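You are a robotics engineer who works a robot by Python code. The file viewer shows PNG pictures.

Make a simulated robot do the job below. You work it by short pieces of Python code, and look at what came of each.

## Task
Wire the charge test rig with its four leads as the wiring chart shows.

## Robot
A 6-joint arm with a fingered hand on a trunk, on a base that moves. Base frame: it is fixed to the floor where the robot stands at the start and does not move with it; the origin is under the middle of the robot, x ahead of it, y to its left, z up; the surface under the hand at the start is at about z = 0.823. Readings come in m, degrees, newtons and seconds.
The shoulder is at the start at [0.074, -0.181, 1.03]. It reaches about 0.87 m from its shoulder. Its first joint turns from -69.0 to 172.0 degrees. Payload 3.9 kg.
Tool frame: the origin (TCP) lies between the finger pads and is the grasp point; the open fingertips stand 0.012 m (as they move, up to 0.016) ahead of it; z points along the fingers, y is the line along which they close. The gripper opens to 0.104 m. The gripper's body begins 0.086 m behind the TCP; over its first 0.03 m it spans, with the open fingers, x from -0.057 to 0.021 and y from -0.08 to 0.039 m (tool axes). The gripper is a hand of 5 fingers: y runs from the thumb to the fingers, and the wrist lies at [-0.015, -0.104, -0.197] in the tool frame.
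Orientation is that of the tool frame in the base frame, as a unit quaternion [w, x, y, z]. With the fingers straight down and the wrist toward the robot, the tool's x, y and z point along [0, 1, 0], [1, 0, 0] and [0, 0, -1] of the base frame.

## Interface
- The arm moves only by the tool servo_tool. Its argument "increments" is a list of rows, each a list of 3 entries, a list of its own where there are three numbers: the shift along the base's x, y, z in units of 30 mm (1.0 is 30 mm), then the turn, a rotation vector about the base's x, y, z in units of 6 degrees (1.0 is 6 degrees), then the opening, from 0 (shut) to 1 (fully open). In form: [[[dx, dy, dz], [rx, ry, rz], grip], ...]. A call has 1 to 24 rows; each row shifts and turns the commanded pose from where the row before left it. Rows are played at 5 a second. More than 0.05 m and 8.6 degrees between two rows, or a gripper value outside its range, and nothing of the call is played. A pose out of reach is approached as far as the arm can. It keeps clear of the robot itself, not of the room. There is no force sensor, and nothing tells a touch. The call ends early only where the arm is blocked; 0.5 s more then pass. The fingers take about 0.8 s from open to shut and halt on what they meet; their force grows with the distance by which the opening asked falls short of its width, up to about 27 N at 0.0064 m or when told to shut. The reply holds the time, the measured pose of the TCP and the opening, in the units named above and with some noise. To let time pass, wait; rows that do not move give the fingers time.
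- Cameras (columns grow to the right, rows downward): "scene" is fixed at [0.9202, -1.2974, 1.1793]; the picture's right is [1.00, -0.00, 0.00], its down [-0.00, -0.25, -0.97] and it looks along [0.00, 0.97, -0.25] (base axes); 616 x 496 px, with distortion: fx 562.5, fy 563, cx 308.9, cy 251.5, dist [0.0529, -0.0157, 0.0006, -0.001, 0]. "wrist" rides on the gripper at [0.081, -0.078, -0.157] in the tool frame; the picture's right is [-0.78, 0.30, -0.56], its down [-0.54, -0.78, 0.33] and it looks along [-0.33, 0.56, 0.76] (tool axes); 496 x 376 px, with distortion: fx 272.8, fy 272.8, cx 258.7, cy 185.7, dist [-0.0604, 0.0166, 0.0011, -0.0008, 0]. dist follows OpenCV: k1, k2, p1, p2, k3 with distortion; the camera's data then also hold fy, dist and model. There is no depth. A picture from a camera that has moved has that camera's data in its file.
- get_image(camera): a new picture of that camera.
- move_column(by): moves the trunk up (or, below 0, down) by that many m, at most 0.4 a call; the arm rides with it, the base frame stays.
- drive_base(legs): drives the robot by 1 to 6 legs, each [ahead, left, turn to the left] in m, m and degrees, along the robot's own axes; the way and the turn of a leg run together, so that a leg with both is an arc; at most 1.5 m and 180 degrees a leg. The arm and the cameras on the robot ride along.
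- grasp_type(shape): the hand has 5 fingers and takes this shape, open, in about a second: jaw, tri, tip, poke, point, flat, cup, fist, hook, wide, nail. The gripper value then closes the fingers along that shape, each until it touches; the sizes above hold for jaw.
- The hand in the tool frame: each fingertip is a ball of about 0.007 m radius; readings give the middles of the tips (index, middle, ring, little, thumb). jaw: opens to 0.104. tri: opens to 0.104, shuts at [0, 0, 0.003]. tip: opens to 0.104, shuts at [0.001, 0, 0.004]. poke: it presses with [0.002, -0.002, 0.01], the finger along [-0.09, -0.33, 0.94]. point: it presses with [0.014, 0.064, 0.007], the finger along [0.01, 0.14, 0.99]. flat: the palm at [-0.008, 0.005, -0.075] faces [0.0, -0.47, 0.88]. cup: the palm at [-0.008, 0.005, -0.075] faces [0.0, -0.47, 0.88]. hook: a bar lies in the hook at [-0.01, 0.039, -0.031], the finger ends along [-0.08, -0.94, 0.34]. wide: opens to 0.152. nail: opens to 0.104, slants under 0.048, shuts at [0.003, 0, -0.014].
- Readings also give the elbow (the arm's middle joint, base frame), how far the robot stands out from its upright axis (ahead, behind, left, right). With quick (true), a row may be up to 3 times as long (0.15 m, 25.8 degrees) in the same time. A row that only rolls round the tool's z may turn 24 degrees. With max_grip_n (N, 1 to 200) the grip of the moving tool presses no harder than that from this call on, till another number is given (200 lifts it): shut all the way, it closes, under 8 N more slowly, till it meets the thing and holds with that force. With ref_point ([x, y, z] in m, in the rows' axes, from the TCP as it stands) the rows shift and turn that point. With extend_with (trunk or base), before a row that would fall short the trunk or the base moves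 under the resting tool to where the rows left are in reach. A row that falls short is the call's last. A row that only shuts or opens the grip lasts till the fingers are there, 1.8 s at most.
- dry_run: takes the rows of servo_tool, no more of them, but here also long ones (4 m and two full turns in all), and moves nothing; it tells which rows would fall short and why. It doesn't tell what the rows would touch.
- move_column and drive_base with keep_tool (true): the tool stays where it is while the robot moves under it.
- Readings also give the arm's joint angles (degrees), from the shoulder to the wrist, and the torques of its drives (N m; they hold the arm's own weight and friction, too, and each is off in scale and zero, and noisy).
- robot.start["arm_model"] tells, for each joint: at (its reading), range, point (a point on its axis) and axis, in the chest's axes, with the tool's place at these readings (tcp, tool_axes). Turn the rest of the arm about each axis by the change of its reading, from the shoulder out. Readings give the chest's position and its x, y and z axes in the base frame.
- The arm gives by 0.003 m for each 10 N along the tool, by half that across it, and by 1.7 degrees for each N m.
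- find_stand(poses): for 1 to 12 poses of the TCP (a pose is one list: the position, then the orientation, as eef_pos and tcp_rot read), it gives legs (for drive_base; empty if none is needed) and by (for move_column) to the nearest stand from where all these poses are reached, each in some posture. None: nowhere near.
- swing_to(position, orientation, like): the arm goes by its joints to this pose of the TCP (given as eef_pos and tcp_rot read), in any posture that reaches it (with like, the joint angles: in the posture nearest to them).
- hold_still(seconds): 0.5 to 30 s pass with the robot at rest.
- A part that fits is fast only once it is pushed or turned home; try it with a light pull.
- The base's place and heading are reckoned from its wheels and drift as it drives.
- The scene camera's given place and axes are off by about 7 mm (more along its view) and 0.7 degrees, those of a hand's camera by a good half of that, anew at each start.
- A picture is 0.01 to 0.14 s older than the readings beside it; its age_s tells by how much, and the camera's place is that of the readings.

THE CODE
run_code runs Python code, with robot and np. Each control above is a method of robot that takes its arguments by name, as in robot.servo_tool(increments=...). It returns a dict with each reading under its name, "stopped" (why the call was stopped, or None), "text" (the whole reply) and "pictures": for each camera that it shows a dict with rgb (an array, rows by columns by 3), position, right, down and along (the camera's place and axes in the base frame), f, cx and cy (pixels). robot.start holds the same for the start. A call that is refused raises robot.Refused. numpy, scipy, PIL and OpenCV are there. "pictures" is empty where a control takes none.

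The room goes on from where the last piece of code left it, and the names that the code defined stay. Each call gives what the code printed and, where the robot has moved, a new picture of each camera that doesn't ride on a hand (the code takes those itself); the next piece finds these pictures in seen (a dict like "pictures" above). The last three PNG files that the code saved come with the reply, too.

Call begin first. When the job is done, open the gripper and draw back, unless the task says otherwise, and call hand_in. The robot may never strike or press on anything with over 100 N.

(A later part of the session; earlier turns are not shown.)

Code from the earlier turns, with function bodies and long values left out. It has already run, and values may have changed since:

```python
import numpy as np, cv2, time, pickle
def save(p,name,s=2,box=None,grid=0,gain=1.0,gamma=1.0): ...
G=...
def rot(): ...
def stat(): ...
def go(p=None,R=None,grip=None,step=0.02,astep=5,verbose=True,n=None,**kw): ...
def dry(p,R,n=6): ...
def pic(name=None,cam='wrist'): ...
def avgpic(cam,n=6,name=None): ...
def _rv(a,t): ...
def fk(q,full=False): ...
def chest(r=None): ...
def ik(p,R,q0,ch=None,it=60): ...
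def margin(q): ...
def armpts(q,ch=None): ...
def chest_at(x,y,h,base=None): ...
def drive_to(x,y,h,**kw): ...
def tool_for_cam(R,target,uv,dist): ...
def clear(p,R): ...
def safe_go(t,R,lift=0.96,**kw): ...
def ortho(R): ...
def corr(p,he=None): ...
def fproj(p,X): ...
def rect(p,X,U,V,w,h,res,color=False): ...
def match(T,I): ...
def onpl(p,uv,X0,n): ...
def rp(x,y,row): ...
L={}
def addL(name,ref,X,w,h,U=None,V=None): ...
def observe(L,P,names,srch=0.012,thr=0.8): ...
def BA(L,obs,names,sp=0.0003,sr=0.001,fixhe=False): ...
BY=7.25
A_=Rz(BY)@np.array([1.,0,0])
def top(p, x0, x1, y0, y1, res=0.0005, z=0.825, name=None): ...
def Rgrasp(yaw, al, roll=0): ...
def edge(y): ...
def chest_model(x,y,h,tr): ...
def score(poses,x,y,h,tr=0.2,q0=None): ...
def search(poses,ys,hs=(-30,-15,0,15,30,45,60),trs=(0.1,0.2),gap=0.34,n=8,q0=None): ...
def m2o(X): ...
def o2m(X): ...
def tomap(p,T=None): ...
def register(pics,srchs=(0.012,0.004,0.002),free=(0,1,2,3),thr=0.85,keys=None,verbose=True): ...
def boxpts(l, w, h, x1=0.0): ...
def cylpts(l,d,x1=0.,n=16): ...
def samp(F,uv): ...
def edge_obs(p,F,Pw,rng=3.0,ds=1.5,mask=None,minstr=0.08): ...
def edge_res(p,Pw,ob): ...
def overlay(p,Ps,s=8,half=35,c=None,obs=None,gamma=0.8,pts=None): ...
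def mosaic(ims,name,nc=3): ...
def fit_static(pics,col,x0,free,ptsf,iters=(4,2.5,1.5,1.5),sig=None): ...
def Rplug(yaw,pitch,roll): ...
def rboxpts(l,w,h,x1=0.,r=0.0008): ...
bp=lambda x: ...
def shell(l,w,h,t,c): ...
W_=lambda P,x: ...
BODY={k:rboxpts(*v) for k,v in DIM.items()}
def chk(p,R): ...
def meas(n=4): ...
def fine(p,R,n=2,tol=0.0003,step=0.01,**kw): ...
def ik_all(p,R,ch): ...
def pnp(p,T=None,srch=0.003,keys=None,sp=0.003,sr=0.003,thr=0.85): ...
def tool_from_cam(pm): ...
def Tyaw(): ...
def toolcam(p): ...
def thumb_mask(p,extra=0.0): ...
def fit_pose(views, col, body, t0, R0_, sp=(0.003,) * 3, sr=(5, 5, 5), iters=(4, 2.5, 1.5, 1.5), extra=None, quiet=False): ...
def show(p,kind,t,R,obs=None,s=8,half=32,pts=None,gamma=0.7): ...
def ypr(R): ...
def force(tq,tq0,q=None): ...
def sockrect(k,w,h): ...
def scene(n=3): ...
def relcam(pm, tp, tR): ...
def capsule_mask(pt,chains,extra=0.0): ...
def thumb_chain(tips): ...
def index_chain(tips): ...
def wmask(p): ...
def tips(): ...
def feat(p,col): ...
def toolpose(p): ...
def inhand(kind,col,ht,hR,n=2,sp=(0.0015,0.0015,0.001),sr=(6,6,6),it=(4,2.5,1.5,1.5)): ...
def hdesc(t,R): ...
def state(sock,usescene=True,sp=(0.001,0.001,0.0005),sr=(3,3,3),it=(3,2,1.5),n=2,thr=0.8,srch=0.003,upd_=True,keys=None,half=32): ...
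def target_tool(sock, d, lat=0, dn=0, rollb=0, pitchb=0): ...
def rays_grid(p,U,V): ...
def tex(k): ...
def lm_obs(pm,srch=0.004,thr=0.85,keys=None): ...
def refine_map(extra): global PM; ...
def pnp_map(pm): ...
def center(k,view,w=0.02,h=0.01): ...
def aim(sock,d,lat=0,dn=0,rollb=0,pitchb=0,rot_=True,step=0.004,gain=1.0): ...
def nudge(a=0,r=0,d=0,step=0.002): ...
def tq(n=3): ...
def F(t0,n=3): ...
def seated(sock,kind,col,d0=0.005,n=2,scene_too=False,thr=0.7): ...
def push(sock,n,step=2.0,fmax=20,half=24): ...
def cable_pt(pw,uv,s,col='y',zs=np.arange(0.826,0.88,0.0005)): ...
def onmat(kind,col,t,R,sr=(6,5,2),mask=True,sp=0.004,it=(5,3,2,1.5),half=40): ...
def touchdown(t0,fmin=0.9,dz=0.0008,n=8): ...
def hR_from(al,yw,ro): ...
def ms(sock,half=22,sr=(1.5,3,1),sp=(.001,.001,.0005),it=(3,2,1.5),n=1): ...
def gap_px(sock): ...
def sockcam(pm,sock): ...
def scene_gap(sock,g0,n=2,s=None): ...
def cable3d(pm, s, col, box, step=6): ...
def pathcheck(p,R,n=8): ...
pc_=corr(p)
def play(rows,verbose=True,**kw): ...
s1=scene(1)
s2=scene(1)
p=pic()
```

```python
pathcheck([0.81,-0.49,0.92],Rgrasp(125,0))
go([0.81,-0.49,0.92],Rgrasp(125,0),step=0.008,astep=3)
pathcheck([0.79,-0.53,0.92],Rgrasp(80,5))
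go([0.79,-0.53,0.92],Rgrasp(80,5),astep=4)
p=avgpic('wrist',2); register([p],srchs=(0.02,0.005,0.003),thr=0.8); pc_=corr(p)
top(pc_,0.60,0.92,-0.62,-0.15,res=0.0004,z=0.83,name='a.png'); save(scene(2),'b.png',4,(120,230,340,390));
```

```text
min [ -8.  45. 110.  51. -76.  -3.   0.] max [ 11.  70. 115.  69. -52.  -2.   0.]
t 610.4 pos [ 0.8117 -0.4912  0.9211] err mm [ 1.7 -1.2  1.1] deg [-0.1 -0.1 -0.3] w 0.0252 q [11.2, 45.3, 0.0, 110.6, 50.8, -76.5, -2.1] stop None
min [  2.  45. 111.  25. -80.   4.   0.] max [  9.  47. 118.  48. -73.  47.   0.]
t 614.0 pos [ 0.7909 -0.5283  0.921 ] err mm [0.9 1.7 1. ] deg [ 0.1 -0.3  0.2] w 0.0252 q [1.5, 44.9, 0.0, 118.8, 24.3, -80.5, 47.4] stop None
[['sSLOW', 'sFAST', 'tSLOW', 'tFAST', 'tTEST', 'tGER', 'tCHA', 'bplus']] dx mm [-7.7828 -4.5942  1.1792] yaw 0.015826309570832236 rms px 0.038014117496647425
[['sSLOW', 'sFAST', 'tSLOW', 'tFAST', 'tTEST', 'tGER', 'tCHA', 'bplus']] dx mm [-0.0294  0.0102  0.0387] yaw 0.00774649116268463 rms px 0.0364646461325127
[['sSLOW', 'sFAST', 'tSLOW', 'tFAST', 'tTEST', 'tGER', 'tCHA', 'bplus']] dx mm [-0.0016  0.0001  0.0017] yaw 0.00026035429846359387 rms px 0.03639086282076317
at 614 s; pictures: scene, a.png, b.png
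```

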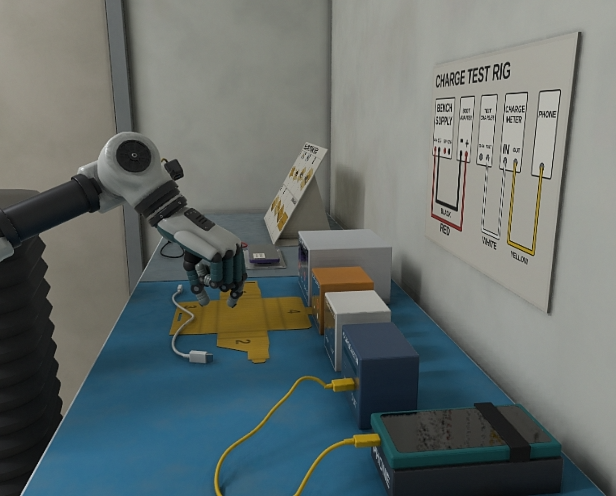

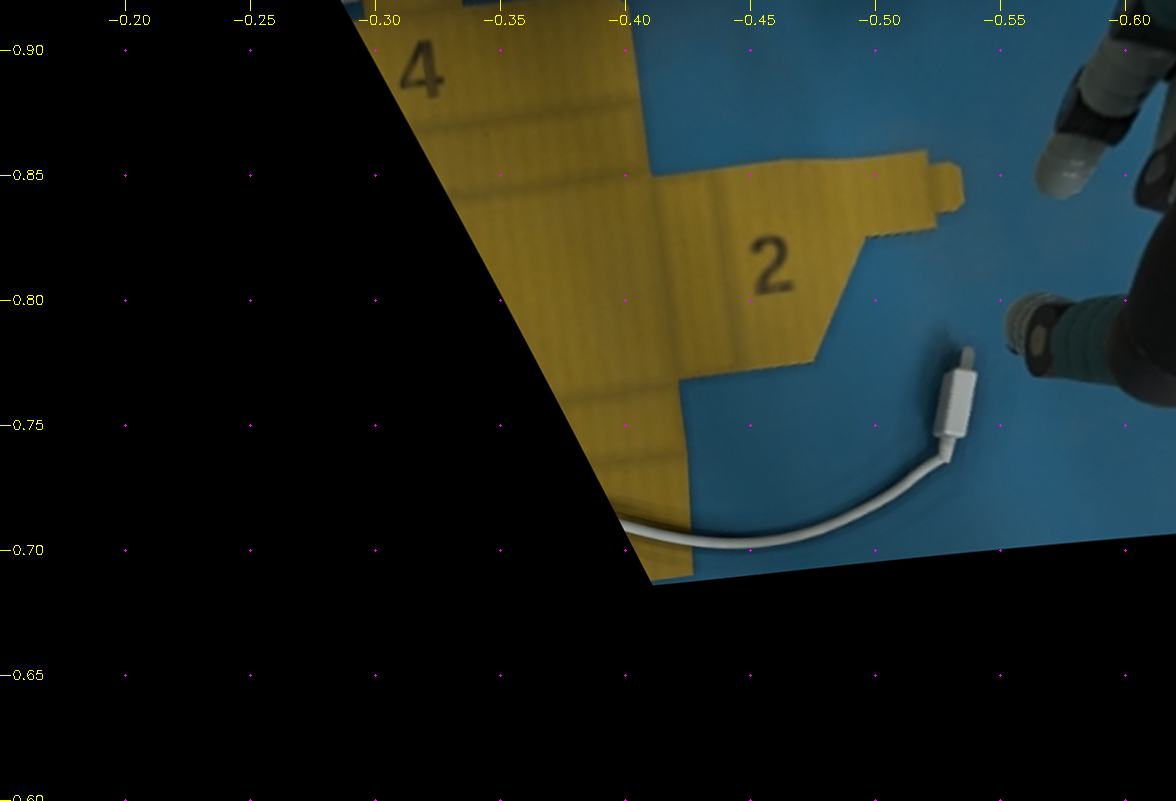

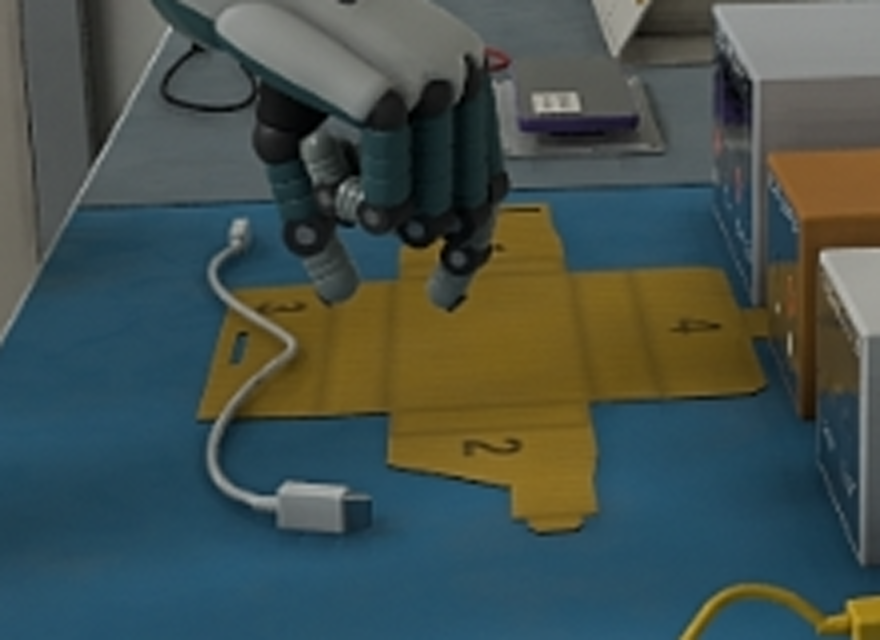

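```python
go([0.76,-0.44,0.95],Rgrasp(90,0))
drive_to(0.19,0.04,8)
print(G.cp); pathcheck([0.67,-0.23,0.90],Rgrasp(85,0))
go([0.67,-0.23,0.90],Rgrasp(85,0))
p=avgpic('wrist',2); pc_=corr(p); top(pc_,0.58,0.80,-0.32,-0.08,res=0.0003,z=0.83,name='a.png');
```

```text
t 615.5 pos [ 0.7603 -0.4397  0.9505] err mm [0.3 0.3 0.5] deg [-0.2  0.1 -0.2] w 0.0252 q [13.2, 17.3, 0.0, 125.5, 5.5, -101.2, 21.8] stop None
base [0.1897, 0.0477, 7.2] None []
t 618.5 pos [ 0.672  -0.2086  0.9498] err mm [0. 0. 0.] deg [0. 0. 0.] w 0.0252 q [13.2, 17.4, 0.0, 125.4, 5.7, -101.2, 21.9] stop None
[ 0.672  -0.2086  0.9498]
min [  5.  19. 121.   7. -99.  22.   0.] max [ 12.  26. 124.  14. -87.  23.   0.]
t 619.4 pos [ 0.6706 -0.2293  0.899 ] err mm [ 0.6  0.7 -1. ] deg [-0.  -0.   0.1] w 0.0252 q [4.3, 25.6, 0.0, 122.3, 13.7, -87.5, 23.6] stop None
at 619 s; pictures: scene, a.png
```

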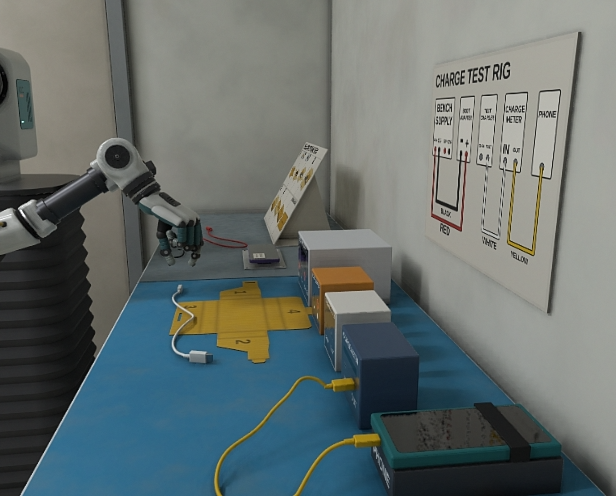

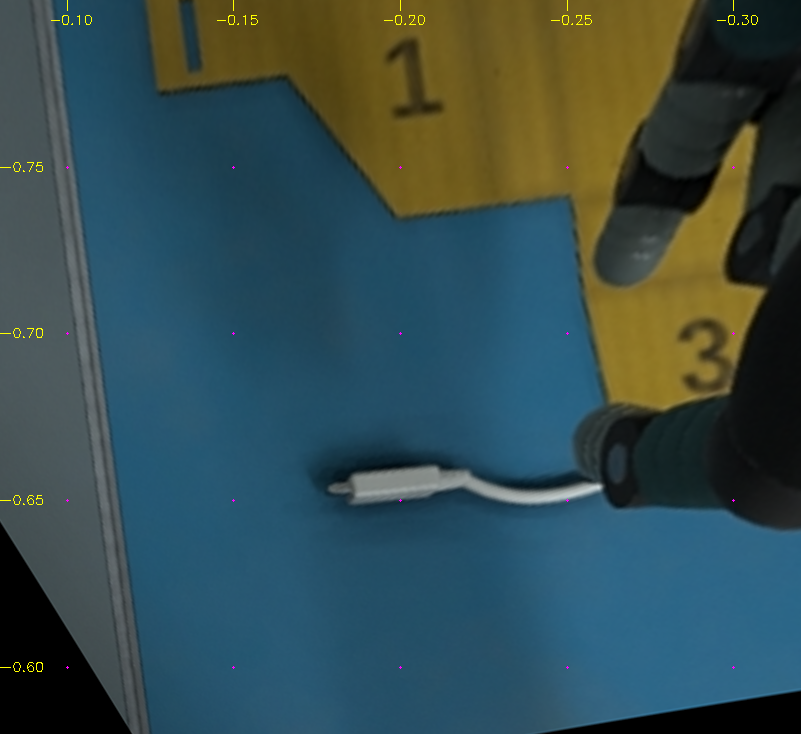

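```python
G.kind='C'
t,R,o=fit_pose([(pc_,None)],'w',BODY['C'],np.array([0.6535,-0.1855,0.830]),Rplug(97,0,90),sp=(.004,.004,.0005),sr=(4,5,2)); print(t,ypr(R))
ya=ypr(R)[0]; ca=t-0.0125*R[:,0]
go([ca[0],ca[1],0.86],Rgrasp(ya,0),grip=0.18)
t,R,rel,im=onmat('C','w',t,R); ims=[im]
d=R@np.array([-0.0125-rel[0],0,-rel[2]]); d[2]=0
go(G.cp+d+[0,0,-0.014],step=0.007); go([G.cp[0],G.cp[1],0.838],step=0.004)
t0=tq(2); touchdown(t0); go(G.cp+[0,0,0.0008],verbose=False)
t,R,rel,im=onmat('C','w',t,R); ims.append(im); zc=G.cp[2]
go(grip=0.0,max_grip_n=5); tips(); ims.append(save(pic(),None,6,(215,200,295,280)))
go(G.cp+[0.0,0,0.02],step=0.008)
go([0.78,-0.32,0.86],Rgrasp(55,0),step=0.008); ims.append(save(pic(),None,6,(215,200,295,280)))
mosaic(ims,'a.png',2); save(scene(2),'b.png',4,(120,230,340,390));
```

```text
dx [-0.16  0.14  0.01  0.25 -1.42  0.3 ] sd [0.13 0.18 0.48 0.48 0.42 1.64] n [53] med 0.11
[ 0.6533 -0.1854  0.83  ] [95.6 -0.3 90.3]
t 620.5 pos [ 0.6549 -0.1991  0.86  ] err mm [ 0.3 -1.3  0. ] deg [-0.   0.   0.1] w 0.0179 q [0.1, 20.8, 0.0, 121.7, 15.1, -81.6, 12.4] stop None
plug [ 0.6514 -0.1848  0.83  ] [95.3 -0.  89.7] pinch rel plug mm [-14.5  26.1   0.7] tcp z 0.8594
t 621.7 pos [ 0.6531 -0.1947  0.8458] err mm [-0.6  1.2 -0.2] deg [0.1 0.1 0.1] w 0.0186 q [-0.7, 18.9, 0.0, 120.1, 13.5, -79.7, 11.2] stop None
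t 622.5 pos [ 0.6537 -0.1961  0.8391] err mm [ 0.  -0.2  1.1] deg [0.1 0.1 0.1] w 0.0186 q [-1.1, 18.4, 0.0, 119.0, 13.0, -78.2, 10.6] stop None
z cmd 0.8372 read 0.8375 [-0.1 -0.  -0.1]
z cmd 0.8364 read 0.8358 [-0.1 -0.  -0.2]
z cmd 0.8356 read 0.8354 [-0.  0. -0.]
z cmd 0.8348 read 0.8362 [ 0.1  0.1 -1.3]
plug [ 0.6517 -0.1846  0.8301] [95.9 -1.  89.5] pinch rel plug mm [-11.1   2.1  -0.9] tcp z 0.8353
t 630.1 pos [ 0.6532 -0.1961  0.8366] err mm [-0.5 -0.2  1. ] deg [0.1 0.1 0.1] w 0.0014 q [-1.3, 18.3, 0.0, 118.8, 13.0, -77.8, 10.6] stop None
idx [1.5 8.9 4. ] mid [ -9.   -4.6 -53. ] th [ -0.3 -10.    2.9] w 0.0014
t 631.1 pos [ 0.6519 -0.1961  0.8568] err mm [-1.8 -0.2  1.2] deg [-0.   0.   0.1] w 0.0021 q [-0.4, 19.8, 0.0, 121.5, 14.1, -81.1, 11.9] stop None
t 636.8 pos [ 0.7796 -0.3217  0.8594] err mm [-0.4 -1.7 -0.6] deg [-0. -0.  0.] w 0.0023 q [23.8, 21.4, 0.0, 85.4, -2.8, -78.8, 39.2] stop None
at 637 s; pictures: scene, a.png, b.png
```

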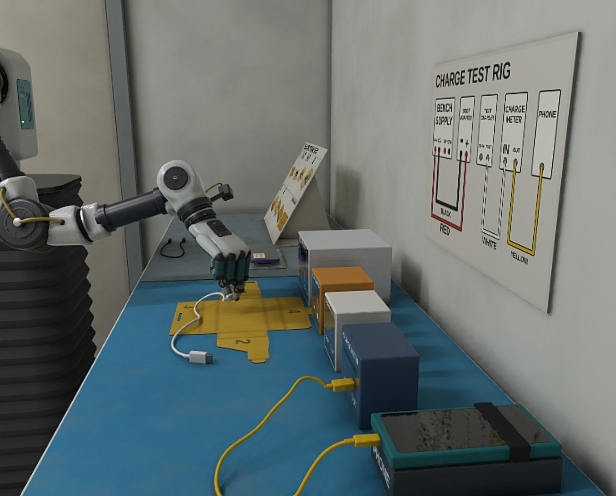

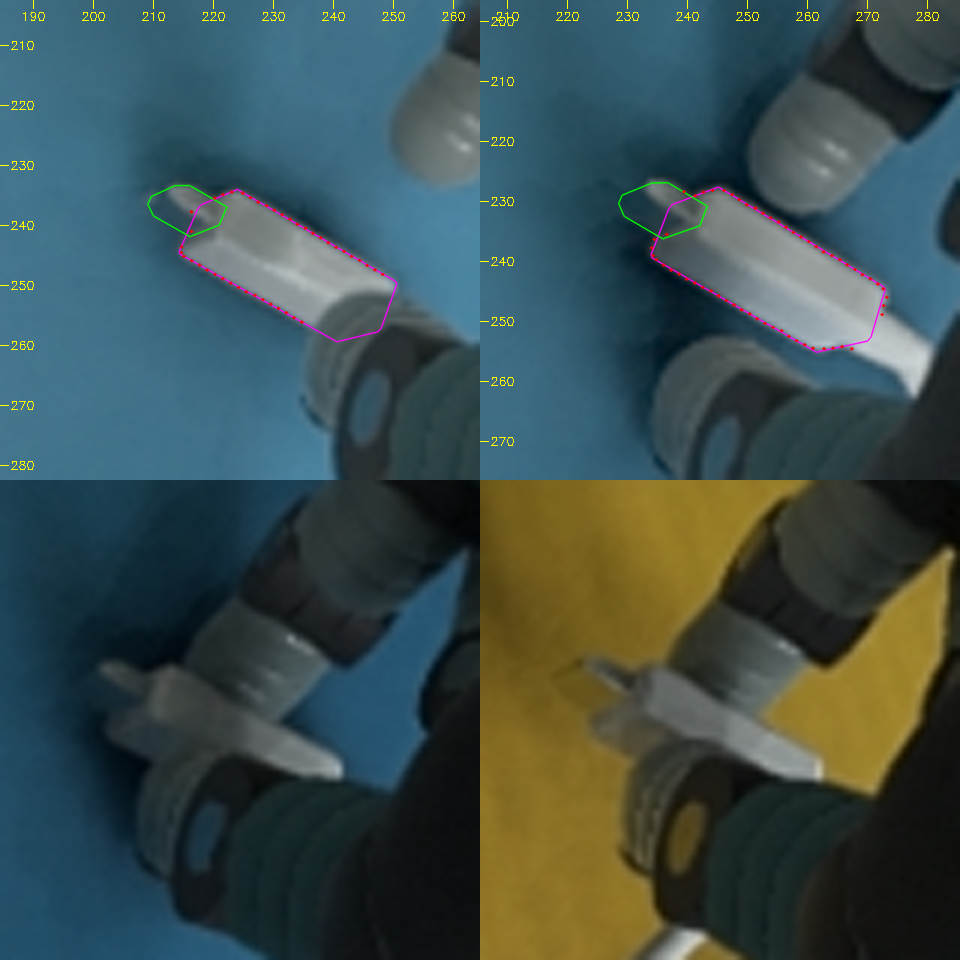

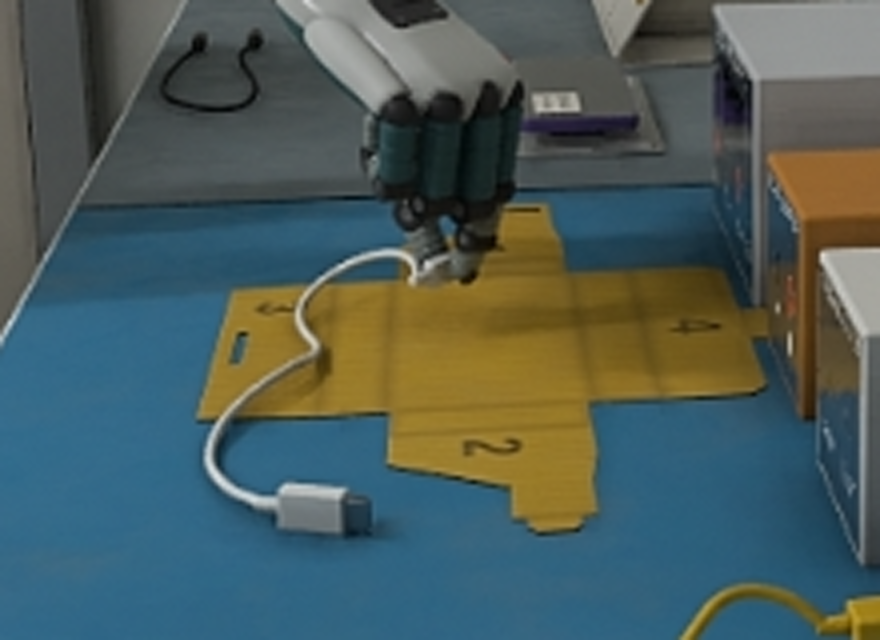

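```python
go([0.785,-0.315,0.85],Rgrasp(20,0),step=0.008,astep=4)
go([0.785,-0.315,0.8405],step=0.004); t0=tq(2); touchdown(t0,fmin=0.7)
go(G.cp+[0,0,0.0005],verbose=False)
go(grip=0.12); p1=pic(); go(grip=0.22); go(G.cp+[0,0,0.06],step=0.01)
go([0.76,-0.36,0.93],Rgrasp(70,0))
p=avgpic('wrist',2); pc_=corr(p); save(p,'a.png',2); save(scene(2),'b.png',4,(120,230,340,390));
```

```text
t 639.0 pos [ 0.7852 -0.3159  0.8512] err mm [ 0.2 -0.9  1.2] deg [0.1 0.1 0.1] w 0.0023 q [33.8, 12.8, 0.0, 68.5, -24.0, -88.6, 69.6] stop None
t 640.0 pos [ 0.7849 -0.3155  0.8423] err mm [-0.1 -0.5  1.8] deg [0.2 0.2 0.1] w 0.0023 q [33.4, 12.6, 0.0, 67.3, -24.3, -87.1, 70.3] stop None
z cmd 0.8397 read 0.8425 [-0.1 -0.1 -0. ]
z cmd 0.8389 read 0.8398 [-0.  -0.3 -0.3]
z cmd 0.8381 read 0.8391 [0.2 0.3 0.1]
z cmd 0.8373 read 0.8390 [0.1 0.3 0.1]
z cmd 0.8365 read 0.8371 [ 0.   0.  -0.5]
z cmd 0.8357 read 0.8363 [-1.   0.9 -2.2]
t 648.4 pos [ 0.7853 -0.3154  0.8371] err mm [ 0.3 -0.4  0.9] deg [0.1 0.  0.1] w 0.0116 q [33.2, 12.5, 0.0, 67.0, -24.3, -86.7, 70.6] stop None
t 649.3 pos [ 0.7852 -0.3156  0.8367] err mm [ 0.2 -0.6  0.5] deg [0.1 0.1 0.1] w 0.0251 q [33.2, 12.5, 0.0, 67.0, -24.3, -86.6, 70.6] stop None
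t 651.1 pos [ 0.7841 -0.3136  0.8959] err mm [-0.9  1.4 -0.3] deg [0.1 0.1 0.3] w 0.0192 q [35.9, 13.5, 0.0, 73.9, -23.6, -95.0, 65.9] stop None
t 653.5 pos [ 0.7605 -0.3608  0.9302] err mm [ 0.5 -0.8  0.2] deg [-0.2  0.   0. ] w 0.0192 q [20.8, 37.7, 0.0, 97.2, 20.3, -82.5, 29.2] stop None
at 654 s; pictures: scene, a.png, b.png
```

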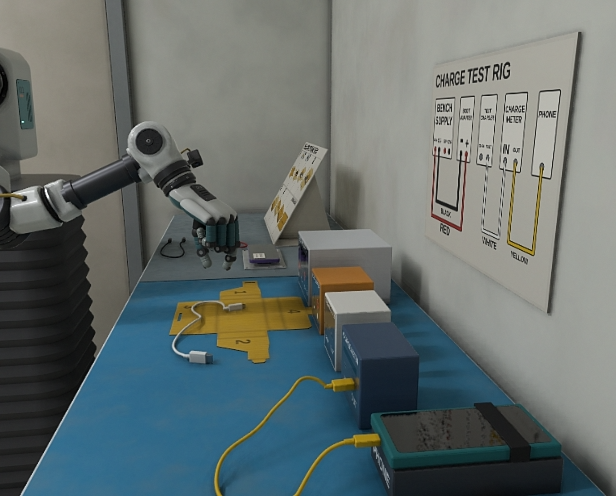

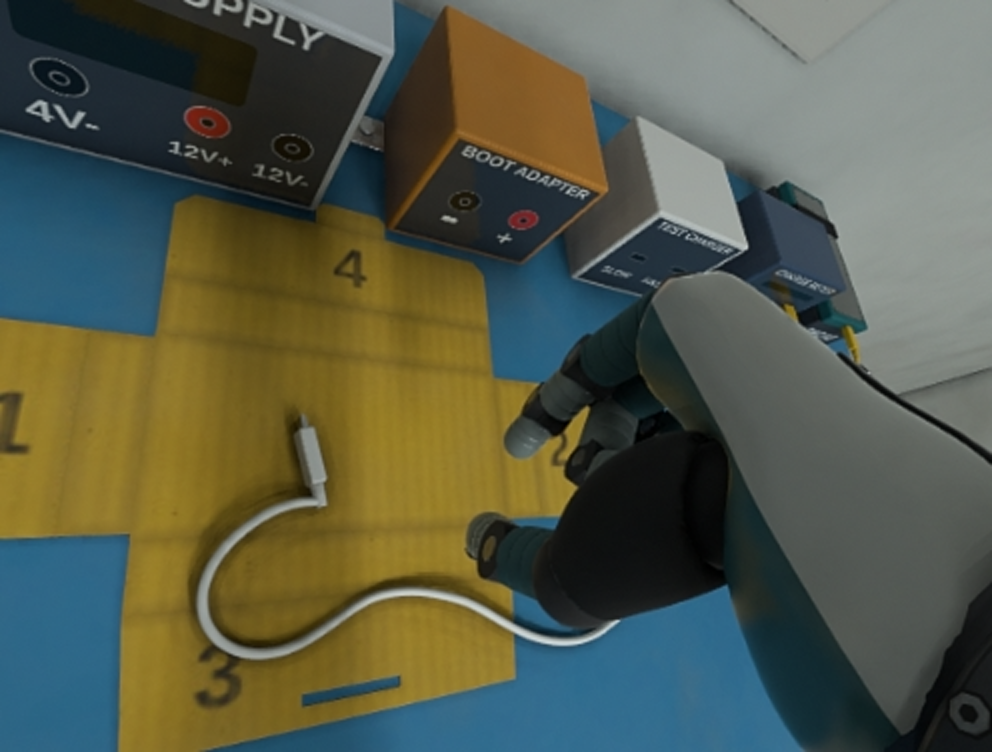

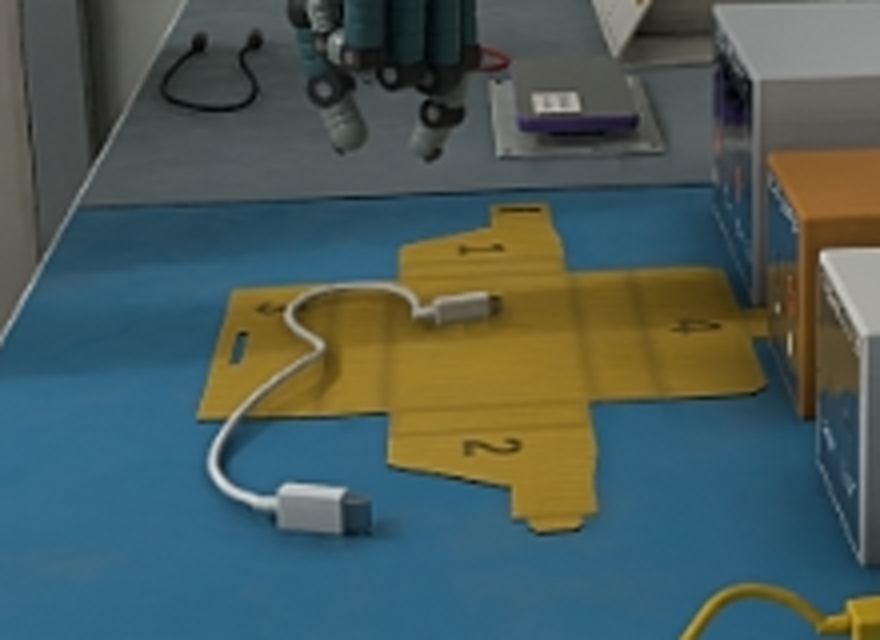

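```python
def listing(poses,stands,q0=[10,5,0,95,-40,-90,120]):
    for y,h in stands:
        s_,qs=score(poses,edge(y)-0.345,y,h,0.2,q0); print(round(edge(y)-0.345,3),y,h,qs)
so=m2o(L['sFAST']['X'])
ps=[([0.755,-0.533,0.836],Rgrasp(-8,33)),([0.86,-0.54,0.88],Rgrasp(BY,35,0)),([0.87,-0.54,0.885],Rgrasp(BY,35,45)),(so-0.07*A_,Rgrasp(BY,35,88)),(so-0.012*A_,Rgrasp(BY,35,88))]
listing(ps,[(y,h) for y in (-0.25,-0.3,-0.35) for h in (10,18,25)])
```

```text
0.234 -0.25 10 None
0.234 -0.25 18 None
0.234 -0.25 25 None
0.24 -0.3 10 None
0.24 -0.3 18 [[5, 2, 0, 99, -45, -91, 122], [16, 11, 0, 92, -32, -82, 110], [13, 37, 0, 99, 33, -81, 129], [18, 47, 0, 70, 91, -67, 111], [39, 38, 0, 44, 80, -74, 100]]
0.24 -0.3 25 [[-1, 10, 0, 104, -38, -97, 129], [8, 21, 0, 98, -24, -87, 118], [-4, 56, 0, 105, 44, -67, 146], [2, 59, 0, 74, 108, -55, 109], [25, 49, 0, 54, 93, -68, 104]]
0.246 -0.35 10 [[10, -15, 0, 91, -60, -83, 119], [22, -7, 0, 84, -47, -76, 106], [25, 13, 0, 93, 14, -89, 117], [27, 30, 0, 72, 72, -74, 115], [44, 24, 0, 46, 67, -74, 104]]
0.246 -0.35 18 [[6, -7, 0, 97, -54, -90, 122], [17, 3, 0, 91, -40, -82, 109], [15, 28, 0, 101, 24, -86, 129], [15, 43, 0, 79, 84, -64, 120], [32, 36, 0, 59, 77, -70, 111]]
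0.246 -0.35 25 [[2, 1, 0, 102, -47, -96, 126], [12, 12, 0, 97, -33, -88, 115], [2, 44, 0, 107, 34, -78, 143], [0, 56, 0, 84, 99, -51, 119], [19, 47, 0, 66, 89, -63, 114]]
at 654 s; pictures: none, as the robot has not moved
```

```python
def feat(p,col):
    im=p['rgb'].astype(np.float32); R,Gn,B=im[...,0],im[...,1],im[...,2]
    if col=='y':
        f=np.maximum(R-B,-15); return np.minimum(f,45)/50
    if col=='r': return (R-(Gn+B)/2)/100
    if col=='w': return (R-0.45*B)/55.
    if col=='wy': return B/100.
    if col=='k': return -(B+Gn)/200.
G.kind='A'; G.col='w'
go([0.76,-0.28,0.97],Rgrasp(60,10))
drive_to(0.24,-0.29,18)
go([0.82,-0.56,0.91],Rgrasp(40,25))
p=avgpic('wrist',2); register([p],srchs=(0.02,0.005,0.003),thr=0.8,verbose=False)
s=scene(2); t,R,o=fit_pose([(s,None)],'w',BODY['A'],np.array([0.772,-0.535,0.8313]),Rplug(-8,0,90),sp=(.006,.006,.0002),sr=(3,8,2),iters=(6,4,2,1.5)); print(t,ypr(R)); ims=[show(s,'A',t,R,o[0],half=40,s=6)]
t=m2o(t); R=G.T[0]@R; ya=ypr(R)[0]; tgt=t-0.0155*R[:,0]
pathcheck([tgt[0],tgt[1],0.855],Rgrasp(ya,33,-4))
go([tgt[0],tgt[1],0.875],Rgrasp(ya,33,-4),grip=0.22); go([tgt[0],tgt[1],0.855],step=0.01)
t,R,rel,im=onmat('A','w',t,R); ims.append(im); mosaic(ims,'a.png')
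```

```text
t 654.9 pos [ 0.7606 -0.2791  0.9709] err mm [0.6 0.9 0.9] deg [-0.2 -0.  -0. ] w 0.0192 q [24.0, 27.9, 0.0, 106.8, 12.1, -93.4, 43.0] stop None
base [0.2363, -0.2847, 18.6] None []
t 658.5 pos [ 0.8623 -0.4935  0.9688] err mm [0. 0. 0.] deg [0. 0. 0.] w 0.0192 q [23.9, 28.1, 0.0, 106.9, 12.3, -93.4, 43.0] stop None
t 660.4 pos [ 0.8185 -0.5602  0.9121] err mm [-1.5 -0.2  2.1] deg [ 0.  -0.1 -0.1] w 0.0192 q [-0.6, 39.7, 0.0, 114.4, 6.4, -79.9, 91.0] stop None
dx [-2.71  6.04  0.01  0.27 -3.66 -0.02] sd [0.33 0.69 0.2  2.88 3.6  1.52] n [28] med 0.11
[ 0.7693 -0.529   0.8313] [-11.7   0.   90.3]
min [  1.   3.  99. -49. -96.  93.   0.] max [  6.  33. 113.  -2. -83. 122.   0.]
t 663.1 pos [ 0.7483 -0.5282  0.8752] err mm [-1.7  0.1  0.2] deg [-0.1  0.1 -0. ] w 0.0192 q [6.6, 2.3, 0.0, 102.6, -49.7, -98.5, 118.4] stop None
t 664.6 pos [ 0.7512 -0.5284  0.8555] err mm [ 1.2 -0.1  0.5] deg [-0.1  0.1  0.1] w 0.0192 q [5.7, 2.3, 0.0, 99.7, -49.3, -96.1, 121.3] stop None
plug [ 0.7679 -0.5332  0.831 ] [-12.7  -0.3  91.9] pinch rel plug mm [-17.5  21.3  -0.7] tcp z 0.8548
at 665 s; pictures: scene, a.png
```

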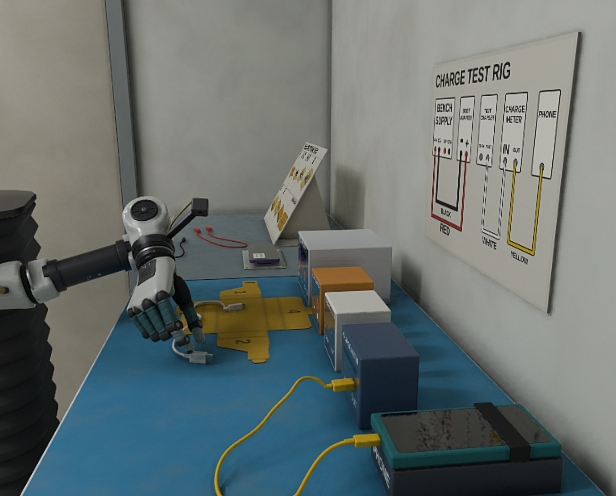

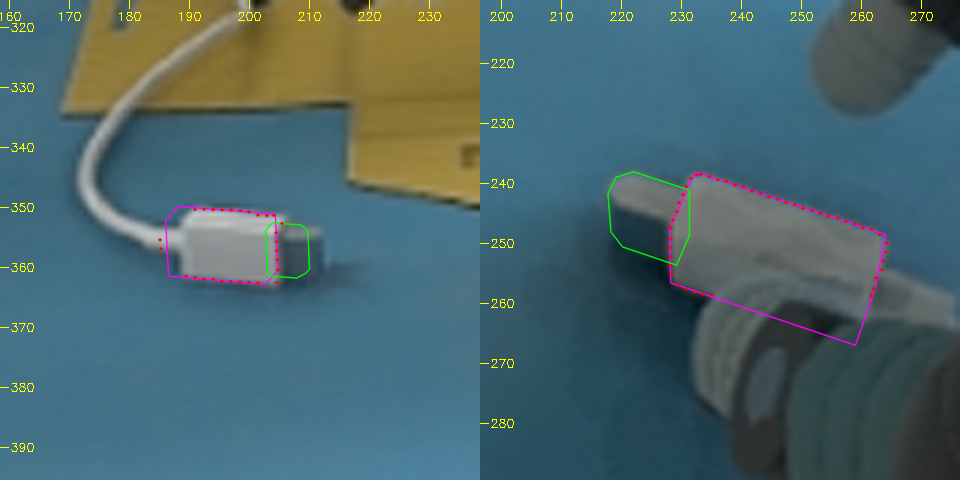

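```python
def grab(kind,col,t,R,back,al,hroll,g_open,z1=0.839):
    t,R,rel,im=onmat(kind,col,t,R); ims=[im]; ya=ypr(R)[0]
    d=R@np.array([-back-rel[0],0,-rel[2]]); d[2]=0
    go(G.cp+d+[0,0,-0.008],Rgrasp(ya,al,hroll),step=0.005,verbose=False)
    go([G.cp[0],G.cp[1],z1],grip=g_open,step=0.003,verbose=False)
    t,R,rel,im=onmat(kind,col,t,R)
    d=R@np.array([-back-rel[0],0,-rel[2]]); d[2]=0; go(G.cp+d,verbose=False)
    t0=tq(2); touchdown(t0); go(G.cp+[0,0,0.0006],verbose=False)
    t,R,rel,im=onmat(kind,col,t,R); ims.append(im); print(hdesc(G.ht,G.hR))
    return t,R,ims
t,R,ims=grab('A','w',t,R,0.0155,33,-4,0.16)
go(grip=0.0,max_grip_n=4); tips()
G.ht,G.hR,p,im=inhand('A','w',G.ht,G.hR); ims.append(cv2.resize(im,(480,480)))
go(G.cp+[0,0,0.02],step=0.005); go(max_grip_n=7,verbose=False)
G.ht,G.hR,p,im=inhand('A','w',G.ht,G.hR); ims.append(cv2.resize(im,(480,480)))
mosaic(ims,'a.png',2)
```

```text
plug [ 0.7679 -0.5332  0.831 ] [-12.5  -0.6  91.9] pinch rel plug mm [-17.4  21.4  -0.8] tcp z 0.8548
plug [ 0.7683 -0.5336  0.8313] [-13.2   0.9  92.4] pinch rel plug mm [-15.5   5.3   0.5] tcp z 0.8394
z cmd 0.8382 read 0.8378 [0.2 0.4 0.1]
z cmd 0.8374 read 0.8383 [0.4 0.8 0.3]
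z cmd 0.8366 read 0.8384 [0.3 0.5 0.2]
z cmd 0.8358 read 0.8369 [ 0.1  0.1 -0.8]
z cmd 0.8350 read 0.8374 [-0.7  0.1 -3.1]
plug [ 0.7678 -0.5336  0.8317] [-13.7   1.8  92.4] pinch rel plug mm [-16.    2.6  -0.3] tcp z 0.8373
in tool [12.16 -0.87 14.52] alpha 34.8 yaw 1.2 roll 6.6
t 674.8 pos [ 0.7521 -0.5289  0.8364] err mm [0.3 0.1 0.8] deg [0.1 0.2 0.2] w 0.0024 q [5.4, 2.3, 0.0, 96.5, -49.0, -94.4, 124.5] stop None
idx [1.  8.3 4.7] mid [ -9.1  -3.7 -51.6] th [  1.1 -11.2   3.1] w 0.0024
in tool [13.36 -3.13 13.74] alpha 34.5 yaw 0.2 roll 6.1 tips [  1.    8.3   4.7   1.1 -11.2   3.1] 0.0024
t 676.1 pos [ 0.7518 -0.5285  0.8568] err mm [0.  0.5 1.2] deg [0.  0.3 0.2] w 0.0 q [6.4, 2.5, 0.0, 99.2, -49.2, -96.8, 121.6] stop None
in tool [13.35 -3.93 13.01] alpha 34.1 yaw -0.5 roll 2.8 tips [  1.6   8.9   5.1  -0.4 -11.    3.8] 0.0
at 676 s; pictures: scene, a.png
```

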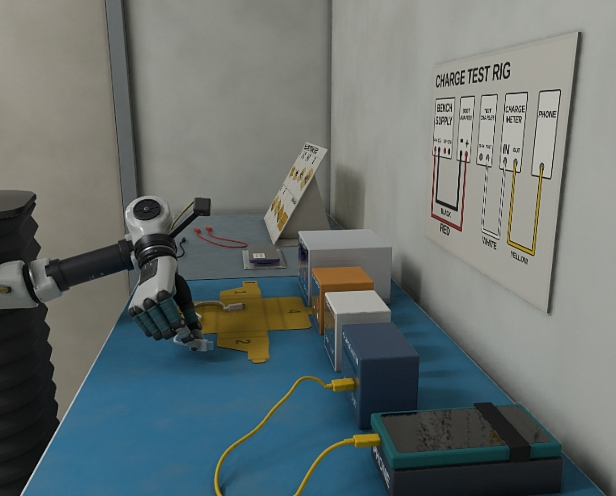

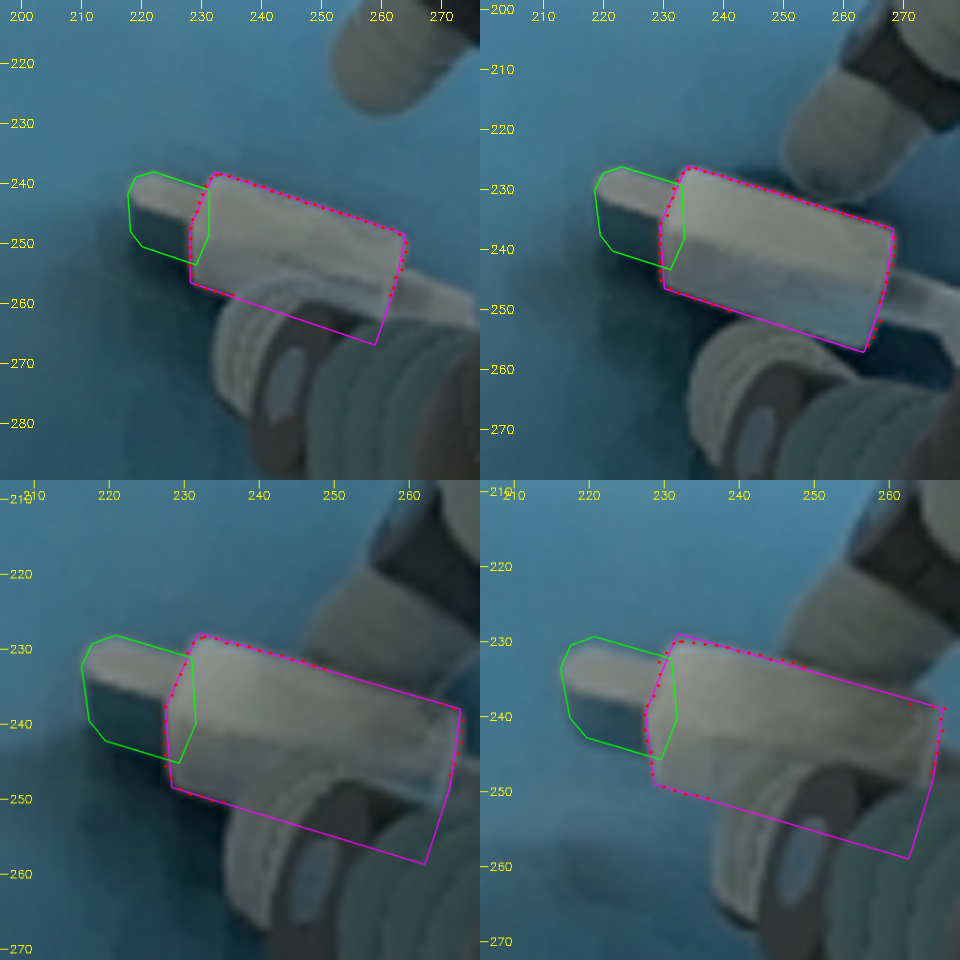

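```python
so=m2o(L['sFAST']['X'])
go(so-0.075*A_+[0,-0.005,0.008],Rgrasp(BY+3,34,0),step=0.01)
ims=state('sFAST',sp=(.002,)*3,sr=(5,5,5),it=(4,3,2,1.5),thr=0.7,srch=0.004)
go(so-0.075*A_+[0,-0.005,0.016],Rgrasp(BY,34,42),step=0.01,astep=4)
ims+=state('sFAST',usescene=False,sp=(.001,.001,.0005),sr=(3,3,1),thr=0.7,srch=0.004)
mosaic(ims,'a.png',2)
```

```text
t 679.7 pos [ 0.8807 -0.5525  0.8775] err mm [1.5 1.8 1.5] deg [-0.  -0.1  0.1] w 0.0 q [15.7, 17.7, 0.0, 90.7, -24.7, -79.8, 108.4] stop None
in tool [12.79 -2.43 15.79] alpha 34.9 yaw -1.4 roll 5.7 | tip (in,right,down) mm [-46.89   1.17  -2.98] ang [-84.3   2.3  -4.1] | lm 12 pnp-read [0.6 0.2 0.9] th [  0.  -11.3   4.7] n [38, 21]
t 682.4 pos [ 0.8785 -0.5534  0.8843] err mm [-0.7  0.9  0.3] deg [ 0.1 -0.   0.3] w 0.0007 q [12.4, 41.2, 0.0, 96.5, 34.8, -79.8, 127.1] stop None
in tool [12.9  -2.77 15.49] alpha 35.1 yaw -0.9 roll 5.4 | tip (in,right,down) mm [-47.43  -1.77 -12.38] ang [-42.7   0.4  -1.5] | lm 9 pnp-read [ 1.3 -0.1  1. ] th [  0.  -11.3   4.7] n [35]
at 682 s; pictures: scene, a.png
```

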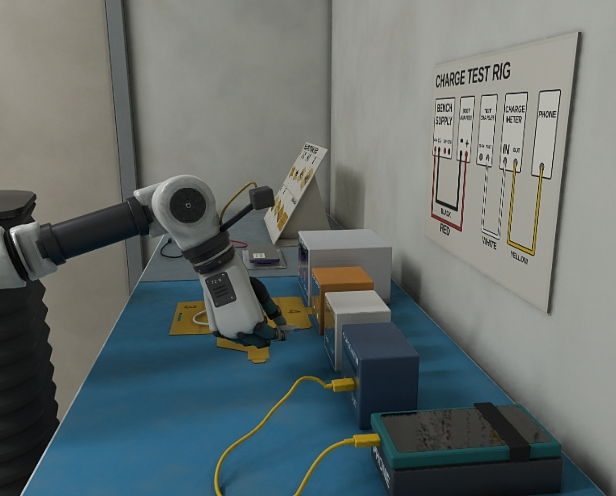

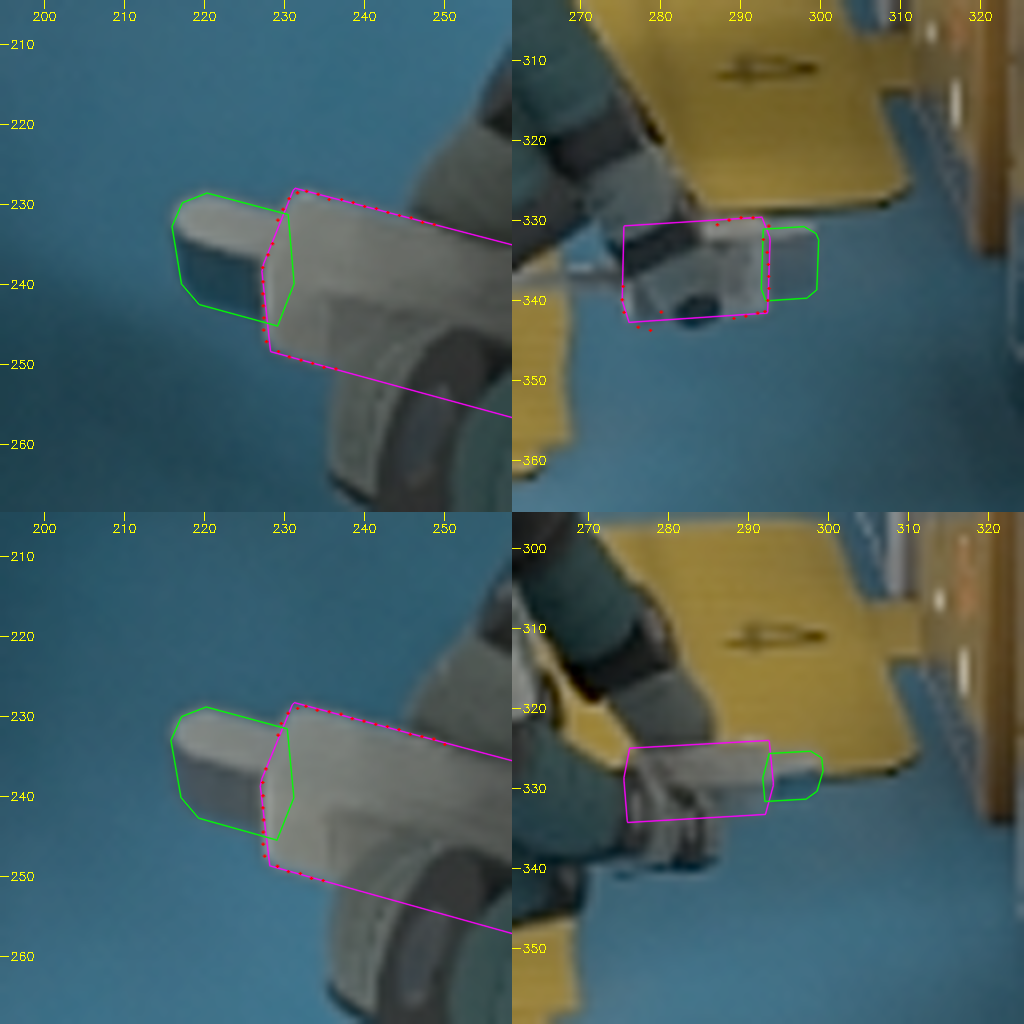

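```python
import inspect
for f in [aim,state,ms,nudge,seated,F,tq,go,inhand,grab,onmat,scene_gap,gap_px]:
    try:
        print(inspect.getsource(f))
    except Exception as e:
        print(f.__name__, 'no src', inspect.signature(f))
p=pic(); save(p['rgb'] if isinstance(p,dict) else p,'w.png') if False else None
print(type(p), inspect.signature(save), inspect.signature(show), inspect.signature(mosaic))
```

```text
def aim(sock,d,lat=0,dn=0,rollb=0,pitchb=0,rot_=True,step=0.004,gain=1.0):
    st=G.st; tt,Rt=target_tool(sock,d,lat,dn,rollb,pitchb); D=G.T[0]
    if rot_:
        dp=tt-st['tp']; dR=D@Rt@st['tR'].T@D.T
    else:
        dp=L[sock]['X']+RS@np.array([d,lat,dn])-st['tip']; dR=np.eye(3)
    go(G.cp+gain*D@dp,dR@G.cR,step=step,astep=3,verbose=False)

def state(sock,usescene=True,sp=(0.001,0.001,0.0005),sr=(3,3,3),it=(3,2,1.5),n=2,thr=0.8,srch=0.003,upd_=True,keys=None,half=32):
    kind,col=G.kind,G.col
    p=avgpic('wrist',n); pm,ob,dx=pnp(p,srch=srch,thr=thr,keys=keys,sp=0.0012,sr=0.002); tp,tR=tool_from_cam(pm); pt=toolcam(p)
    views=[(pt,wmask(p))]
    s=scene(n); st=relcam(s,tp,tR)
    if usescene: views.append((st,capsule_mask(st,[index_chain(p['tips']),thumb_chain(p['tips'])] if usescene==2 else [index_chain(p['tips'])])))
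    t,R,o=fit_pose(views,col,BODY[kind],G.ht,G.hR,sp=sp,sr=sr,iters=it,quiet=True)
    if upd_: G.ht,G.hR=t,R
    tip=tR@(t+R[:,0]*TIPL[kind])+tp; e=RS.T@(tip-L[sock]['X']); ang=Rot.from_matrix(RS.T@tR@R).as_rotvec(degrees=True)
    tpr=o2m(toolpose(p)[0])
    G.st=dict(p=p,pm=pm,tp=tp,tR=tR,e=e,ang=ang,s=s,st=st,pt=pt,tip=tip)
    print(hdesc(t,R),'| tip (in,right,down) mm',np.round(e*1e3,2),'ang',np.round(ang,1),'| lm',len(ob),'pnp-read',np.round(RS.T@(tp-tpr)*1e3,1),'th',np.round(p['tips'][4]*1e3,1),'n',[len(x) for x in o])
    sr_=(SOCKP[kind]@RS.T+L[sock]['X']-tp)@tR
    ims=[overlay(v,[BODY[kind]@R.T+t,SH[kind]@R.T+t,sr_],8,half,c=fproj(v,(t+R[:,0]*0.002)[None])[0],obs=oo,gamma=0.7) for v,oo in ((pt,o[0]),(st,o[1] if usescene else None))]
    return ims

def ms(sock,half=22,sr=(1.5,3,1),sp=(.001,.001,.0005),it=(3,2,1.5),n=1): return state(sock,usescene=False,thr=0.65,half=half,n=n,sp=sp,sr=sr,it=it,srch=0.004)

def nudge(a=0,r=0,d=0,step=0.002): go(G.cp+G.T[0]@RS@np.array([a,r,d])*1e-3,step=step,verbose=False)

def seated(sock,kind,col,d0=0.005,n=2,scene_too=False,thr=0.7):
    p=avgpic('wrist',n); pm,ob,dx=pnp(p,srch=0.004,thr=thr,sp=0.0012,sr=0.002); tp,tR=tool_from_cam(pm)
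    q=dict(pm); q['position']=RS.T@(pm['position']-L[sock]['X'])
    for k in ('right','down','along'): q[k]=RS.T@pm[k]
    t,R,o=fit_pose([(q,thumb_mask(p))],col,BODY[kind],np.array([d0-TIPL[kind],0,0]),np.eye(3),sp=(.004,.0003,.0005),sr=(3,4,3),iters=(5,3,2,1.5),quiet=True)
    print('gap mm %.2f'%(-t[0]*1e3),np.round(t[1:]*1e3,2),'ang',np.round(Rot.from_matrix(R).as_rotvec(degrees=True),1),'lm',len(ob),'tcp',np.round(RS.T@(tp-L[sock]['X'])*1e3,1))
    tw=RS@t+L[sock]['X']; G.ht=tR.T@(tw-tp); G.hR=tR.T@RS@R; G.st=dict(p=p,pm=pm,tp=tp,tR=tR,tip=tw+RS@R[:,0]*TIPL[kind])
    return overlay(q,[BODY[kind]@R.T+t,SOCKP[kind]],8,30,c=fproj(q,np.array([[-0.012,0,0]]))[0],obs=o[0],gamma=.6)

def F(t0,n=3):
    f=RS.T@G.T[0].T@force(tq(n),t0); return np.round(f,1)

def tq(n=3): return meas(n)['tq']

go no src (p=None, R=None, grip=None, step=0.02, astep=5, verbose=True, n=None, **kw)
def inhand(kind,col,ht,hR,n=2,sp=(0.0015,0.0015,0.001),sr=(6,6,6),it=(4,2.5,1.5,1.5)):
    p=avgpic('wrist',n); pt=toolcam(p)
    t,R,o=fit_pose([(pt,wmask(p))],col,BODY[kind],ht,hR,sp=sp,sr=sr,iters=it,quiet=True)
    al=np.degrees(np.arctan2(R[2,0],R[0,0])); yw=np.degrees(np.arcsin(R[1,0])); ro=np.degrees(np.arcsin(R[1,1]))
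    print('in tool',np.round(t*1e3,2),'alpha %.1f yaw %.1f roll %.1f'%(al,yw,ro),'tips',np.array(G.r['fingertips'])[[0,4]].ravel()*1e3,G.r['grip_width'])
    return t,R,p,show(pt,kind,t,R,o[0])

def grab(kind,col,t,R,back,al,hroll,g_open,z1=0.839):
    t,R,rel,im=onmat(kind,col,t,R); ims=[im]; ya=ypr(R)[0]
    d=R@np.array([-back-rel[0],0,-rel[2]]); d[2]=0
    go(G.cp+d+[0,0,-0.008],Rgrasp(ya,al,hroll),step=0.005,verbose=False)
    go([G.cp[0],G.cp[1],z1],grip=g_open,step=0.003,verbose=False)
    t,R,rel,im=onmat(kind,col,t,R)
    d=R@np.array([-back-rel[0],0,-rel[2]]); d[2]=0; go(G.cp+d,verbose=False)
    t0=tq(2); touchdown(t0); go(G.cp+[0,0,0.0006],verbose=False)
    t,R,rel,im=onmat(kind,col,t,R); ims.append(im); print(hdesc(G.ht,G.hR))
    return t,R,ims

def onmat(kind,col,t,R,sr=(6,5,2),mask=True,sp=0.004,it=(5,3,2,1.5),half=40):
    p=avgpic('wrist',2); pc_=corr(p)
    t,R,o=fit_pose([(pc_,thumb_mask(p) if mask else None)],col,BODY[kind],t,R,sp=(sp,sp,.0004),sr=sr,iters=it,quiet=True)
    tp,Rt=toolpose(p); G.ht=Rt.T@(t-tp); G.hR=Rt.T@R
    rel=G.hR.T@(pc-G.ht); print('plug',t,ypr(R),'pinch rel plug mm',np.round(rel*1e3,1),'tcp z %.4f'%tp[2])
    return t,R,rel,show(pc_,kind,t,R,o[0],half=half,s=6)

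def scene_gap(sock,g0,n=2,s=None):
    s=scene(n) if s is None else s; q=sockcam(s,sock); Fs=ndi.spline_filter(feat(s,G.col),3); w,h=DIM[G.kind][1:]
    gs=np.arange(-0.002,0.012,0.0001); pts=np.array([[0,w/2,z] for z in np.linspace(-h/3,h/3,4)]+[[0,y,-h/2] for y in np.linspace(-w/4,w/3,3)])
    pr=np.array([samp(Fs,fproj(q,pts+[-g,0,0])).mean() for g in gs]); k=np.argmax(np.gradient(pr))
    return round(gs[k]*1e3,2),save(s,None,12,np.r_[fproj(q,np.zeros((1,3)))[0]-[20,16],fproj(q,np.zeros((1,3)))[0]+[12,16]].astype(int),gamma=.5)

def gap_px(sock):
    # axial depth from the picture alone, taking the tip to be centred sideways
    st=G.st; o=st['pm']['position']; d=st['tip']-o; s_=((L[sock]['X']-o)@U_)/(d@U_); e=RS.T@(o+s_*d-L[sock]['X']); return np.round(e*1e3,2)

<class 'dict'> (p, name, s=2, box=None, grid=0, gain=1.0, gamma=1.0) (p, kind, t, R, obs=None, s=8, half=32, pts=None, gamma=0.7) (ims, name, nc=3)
at 682 s; pictures: none, as the robot has not moved
```

```python
aim('sFAST',-0.045,0,-0.012,step=0.01)
print(G.cp, G.r['joint_angles'] if 'joint_angles' in G.r else list(G.r.keys()))
ims=ms('sFAST',half=30)
mosaic(ims,'m.png',2)
save(G.st['p'],'w.png',2)
```

```text
[ 0.8815 -0.5552  0.8793] ['stopped', 'text', 'time_s', 'eef_pos', 'tcp_rot', 'grip_width', 'shape', 'fingertips', 'joint angles', 'joint torques', 'elbow', "joints allow a turn about the tool's z of", 'trunk travel left (down, up)', 'robot x, y, heading', 'stands out', 'chest position', 'chest axes', 'pictures']
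in tool [12.89 -2.81 15.17] alpha 35.2 yaw 0.1 roll 5.2 | tip (in,right,down) mm [-44.22   0.45 -12.62] ang [-0.1 -1.1  0.2] | lm 10 pnp-read [ 1.1 -0.7  0.7] th [  0.  -11.3   4.7] n [38]
at 687 s; pictures: scene, m.png, w.png
```

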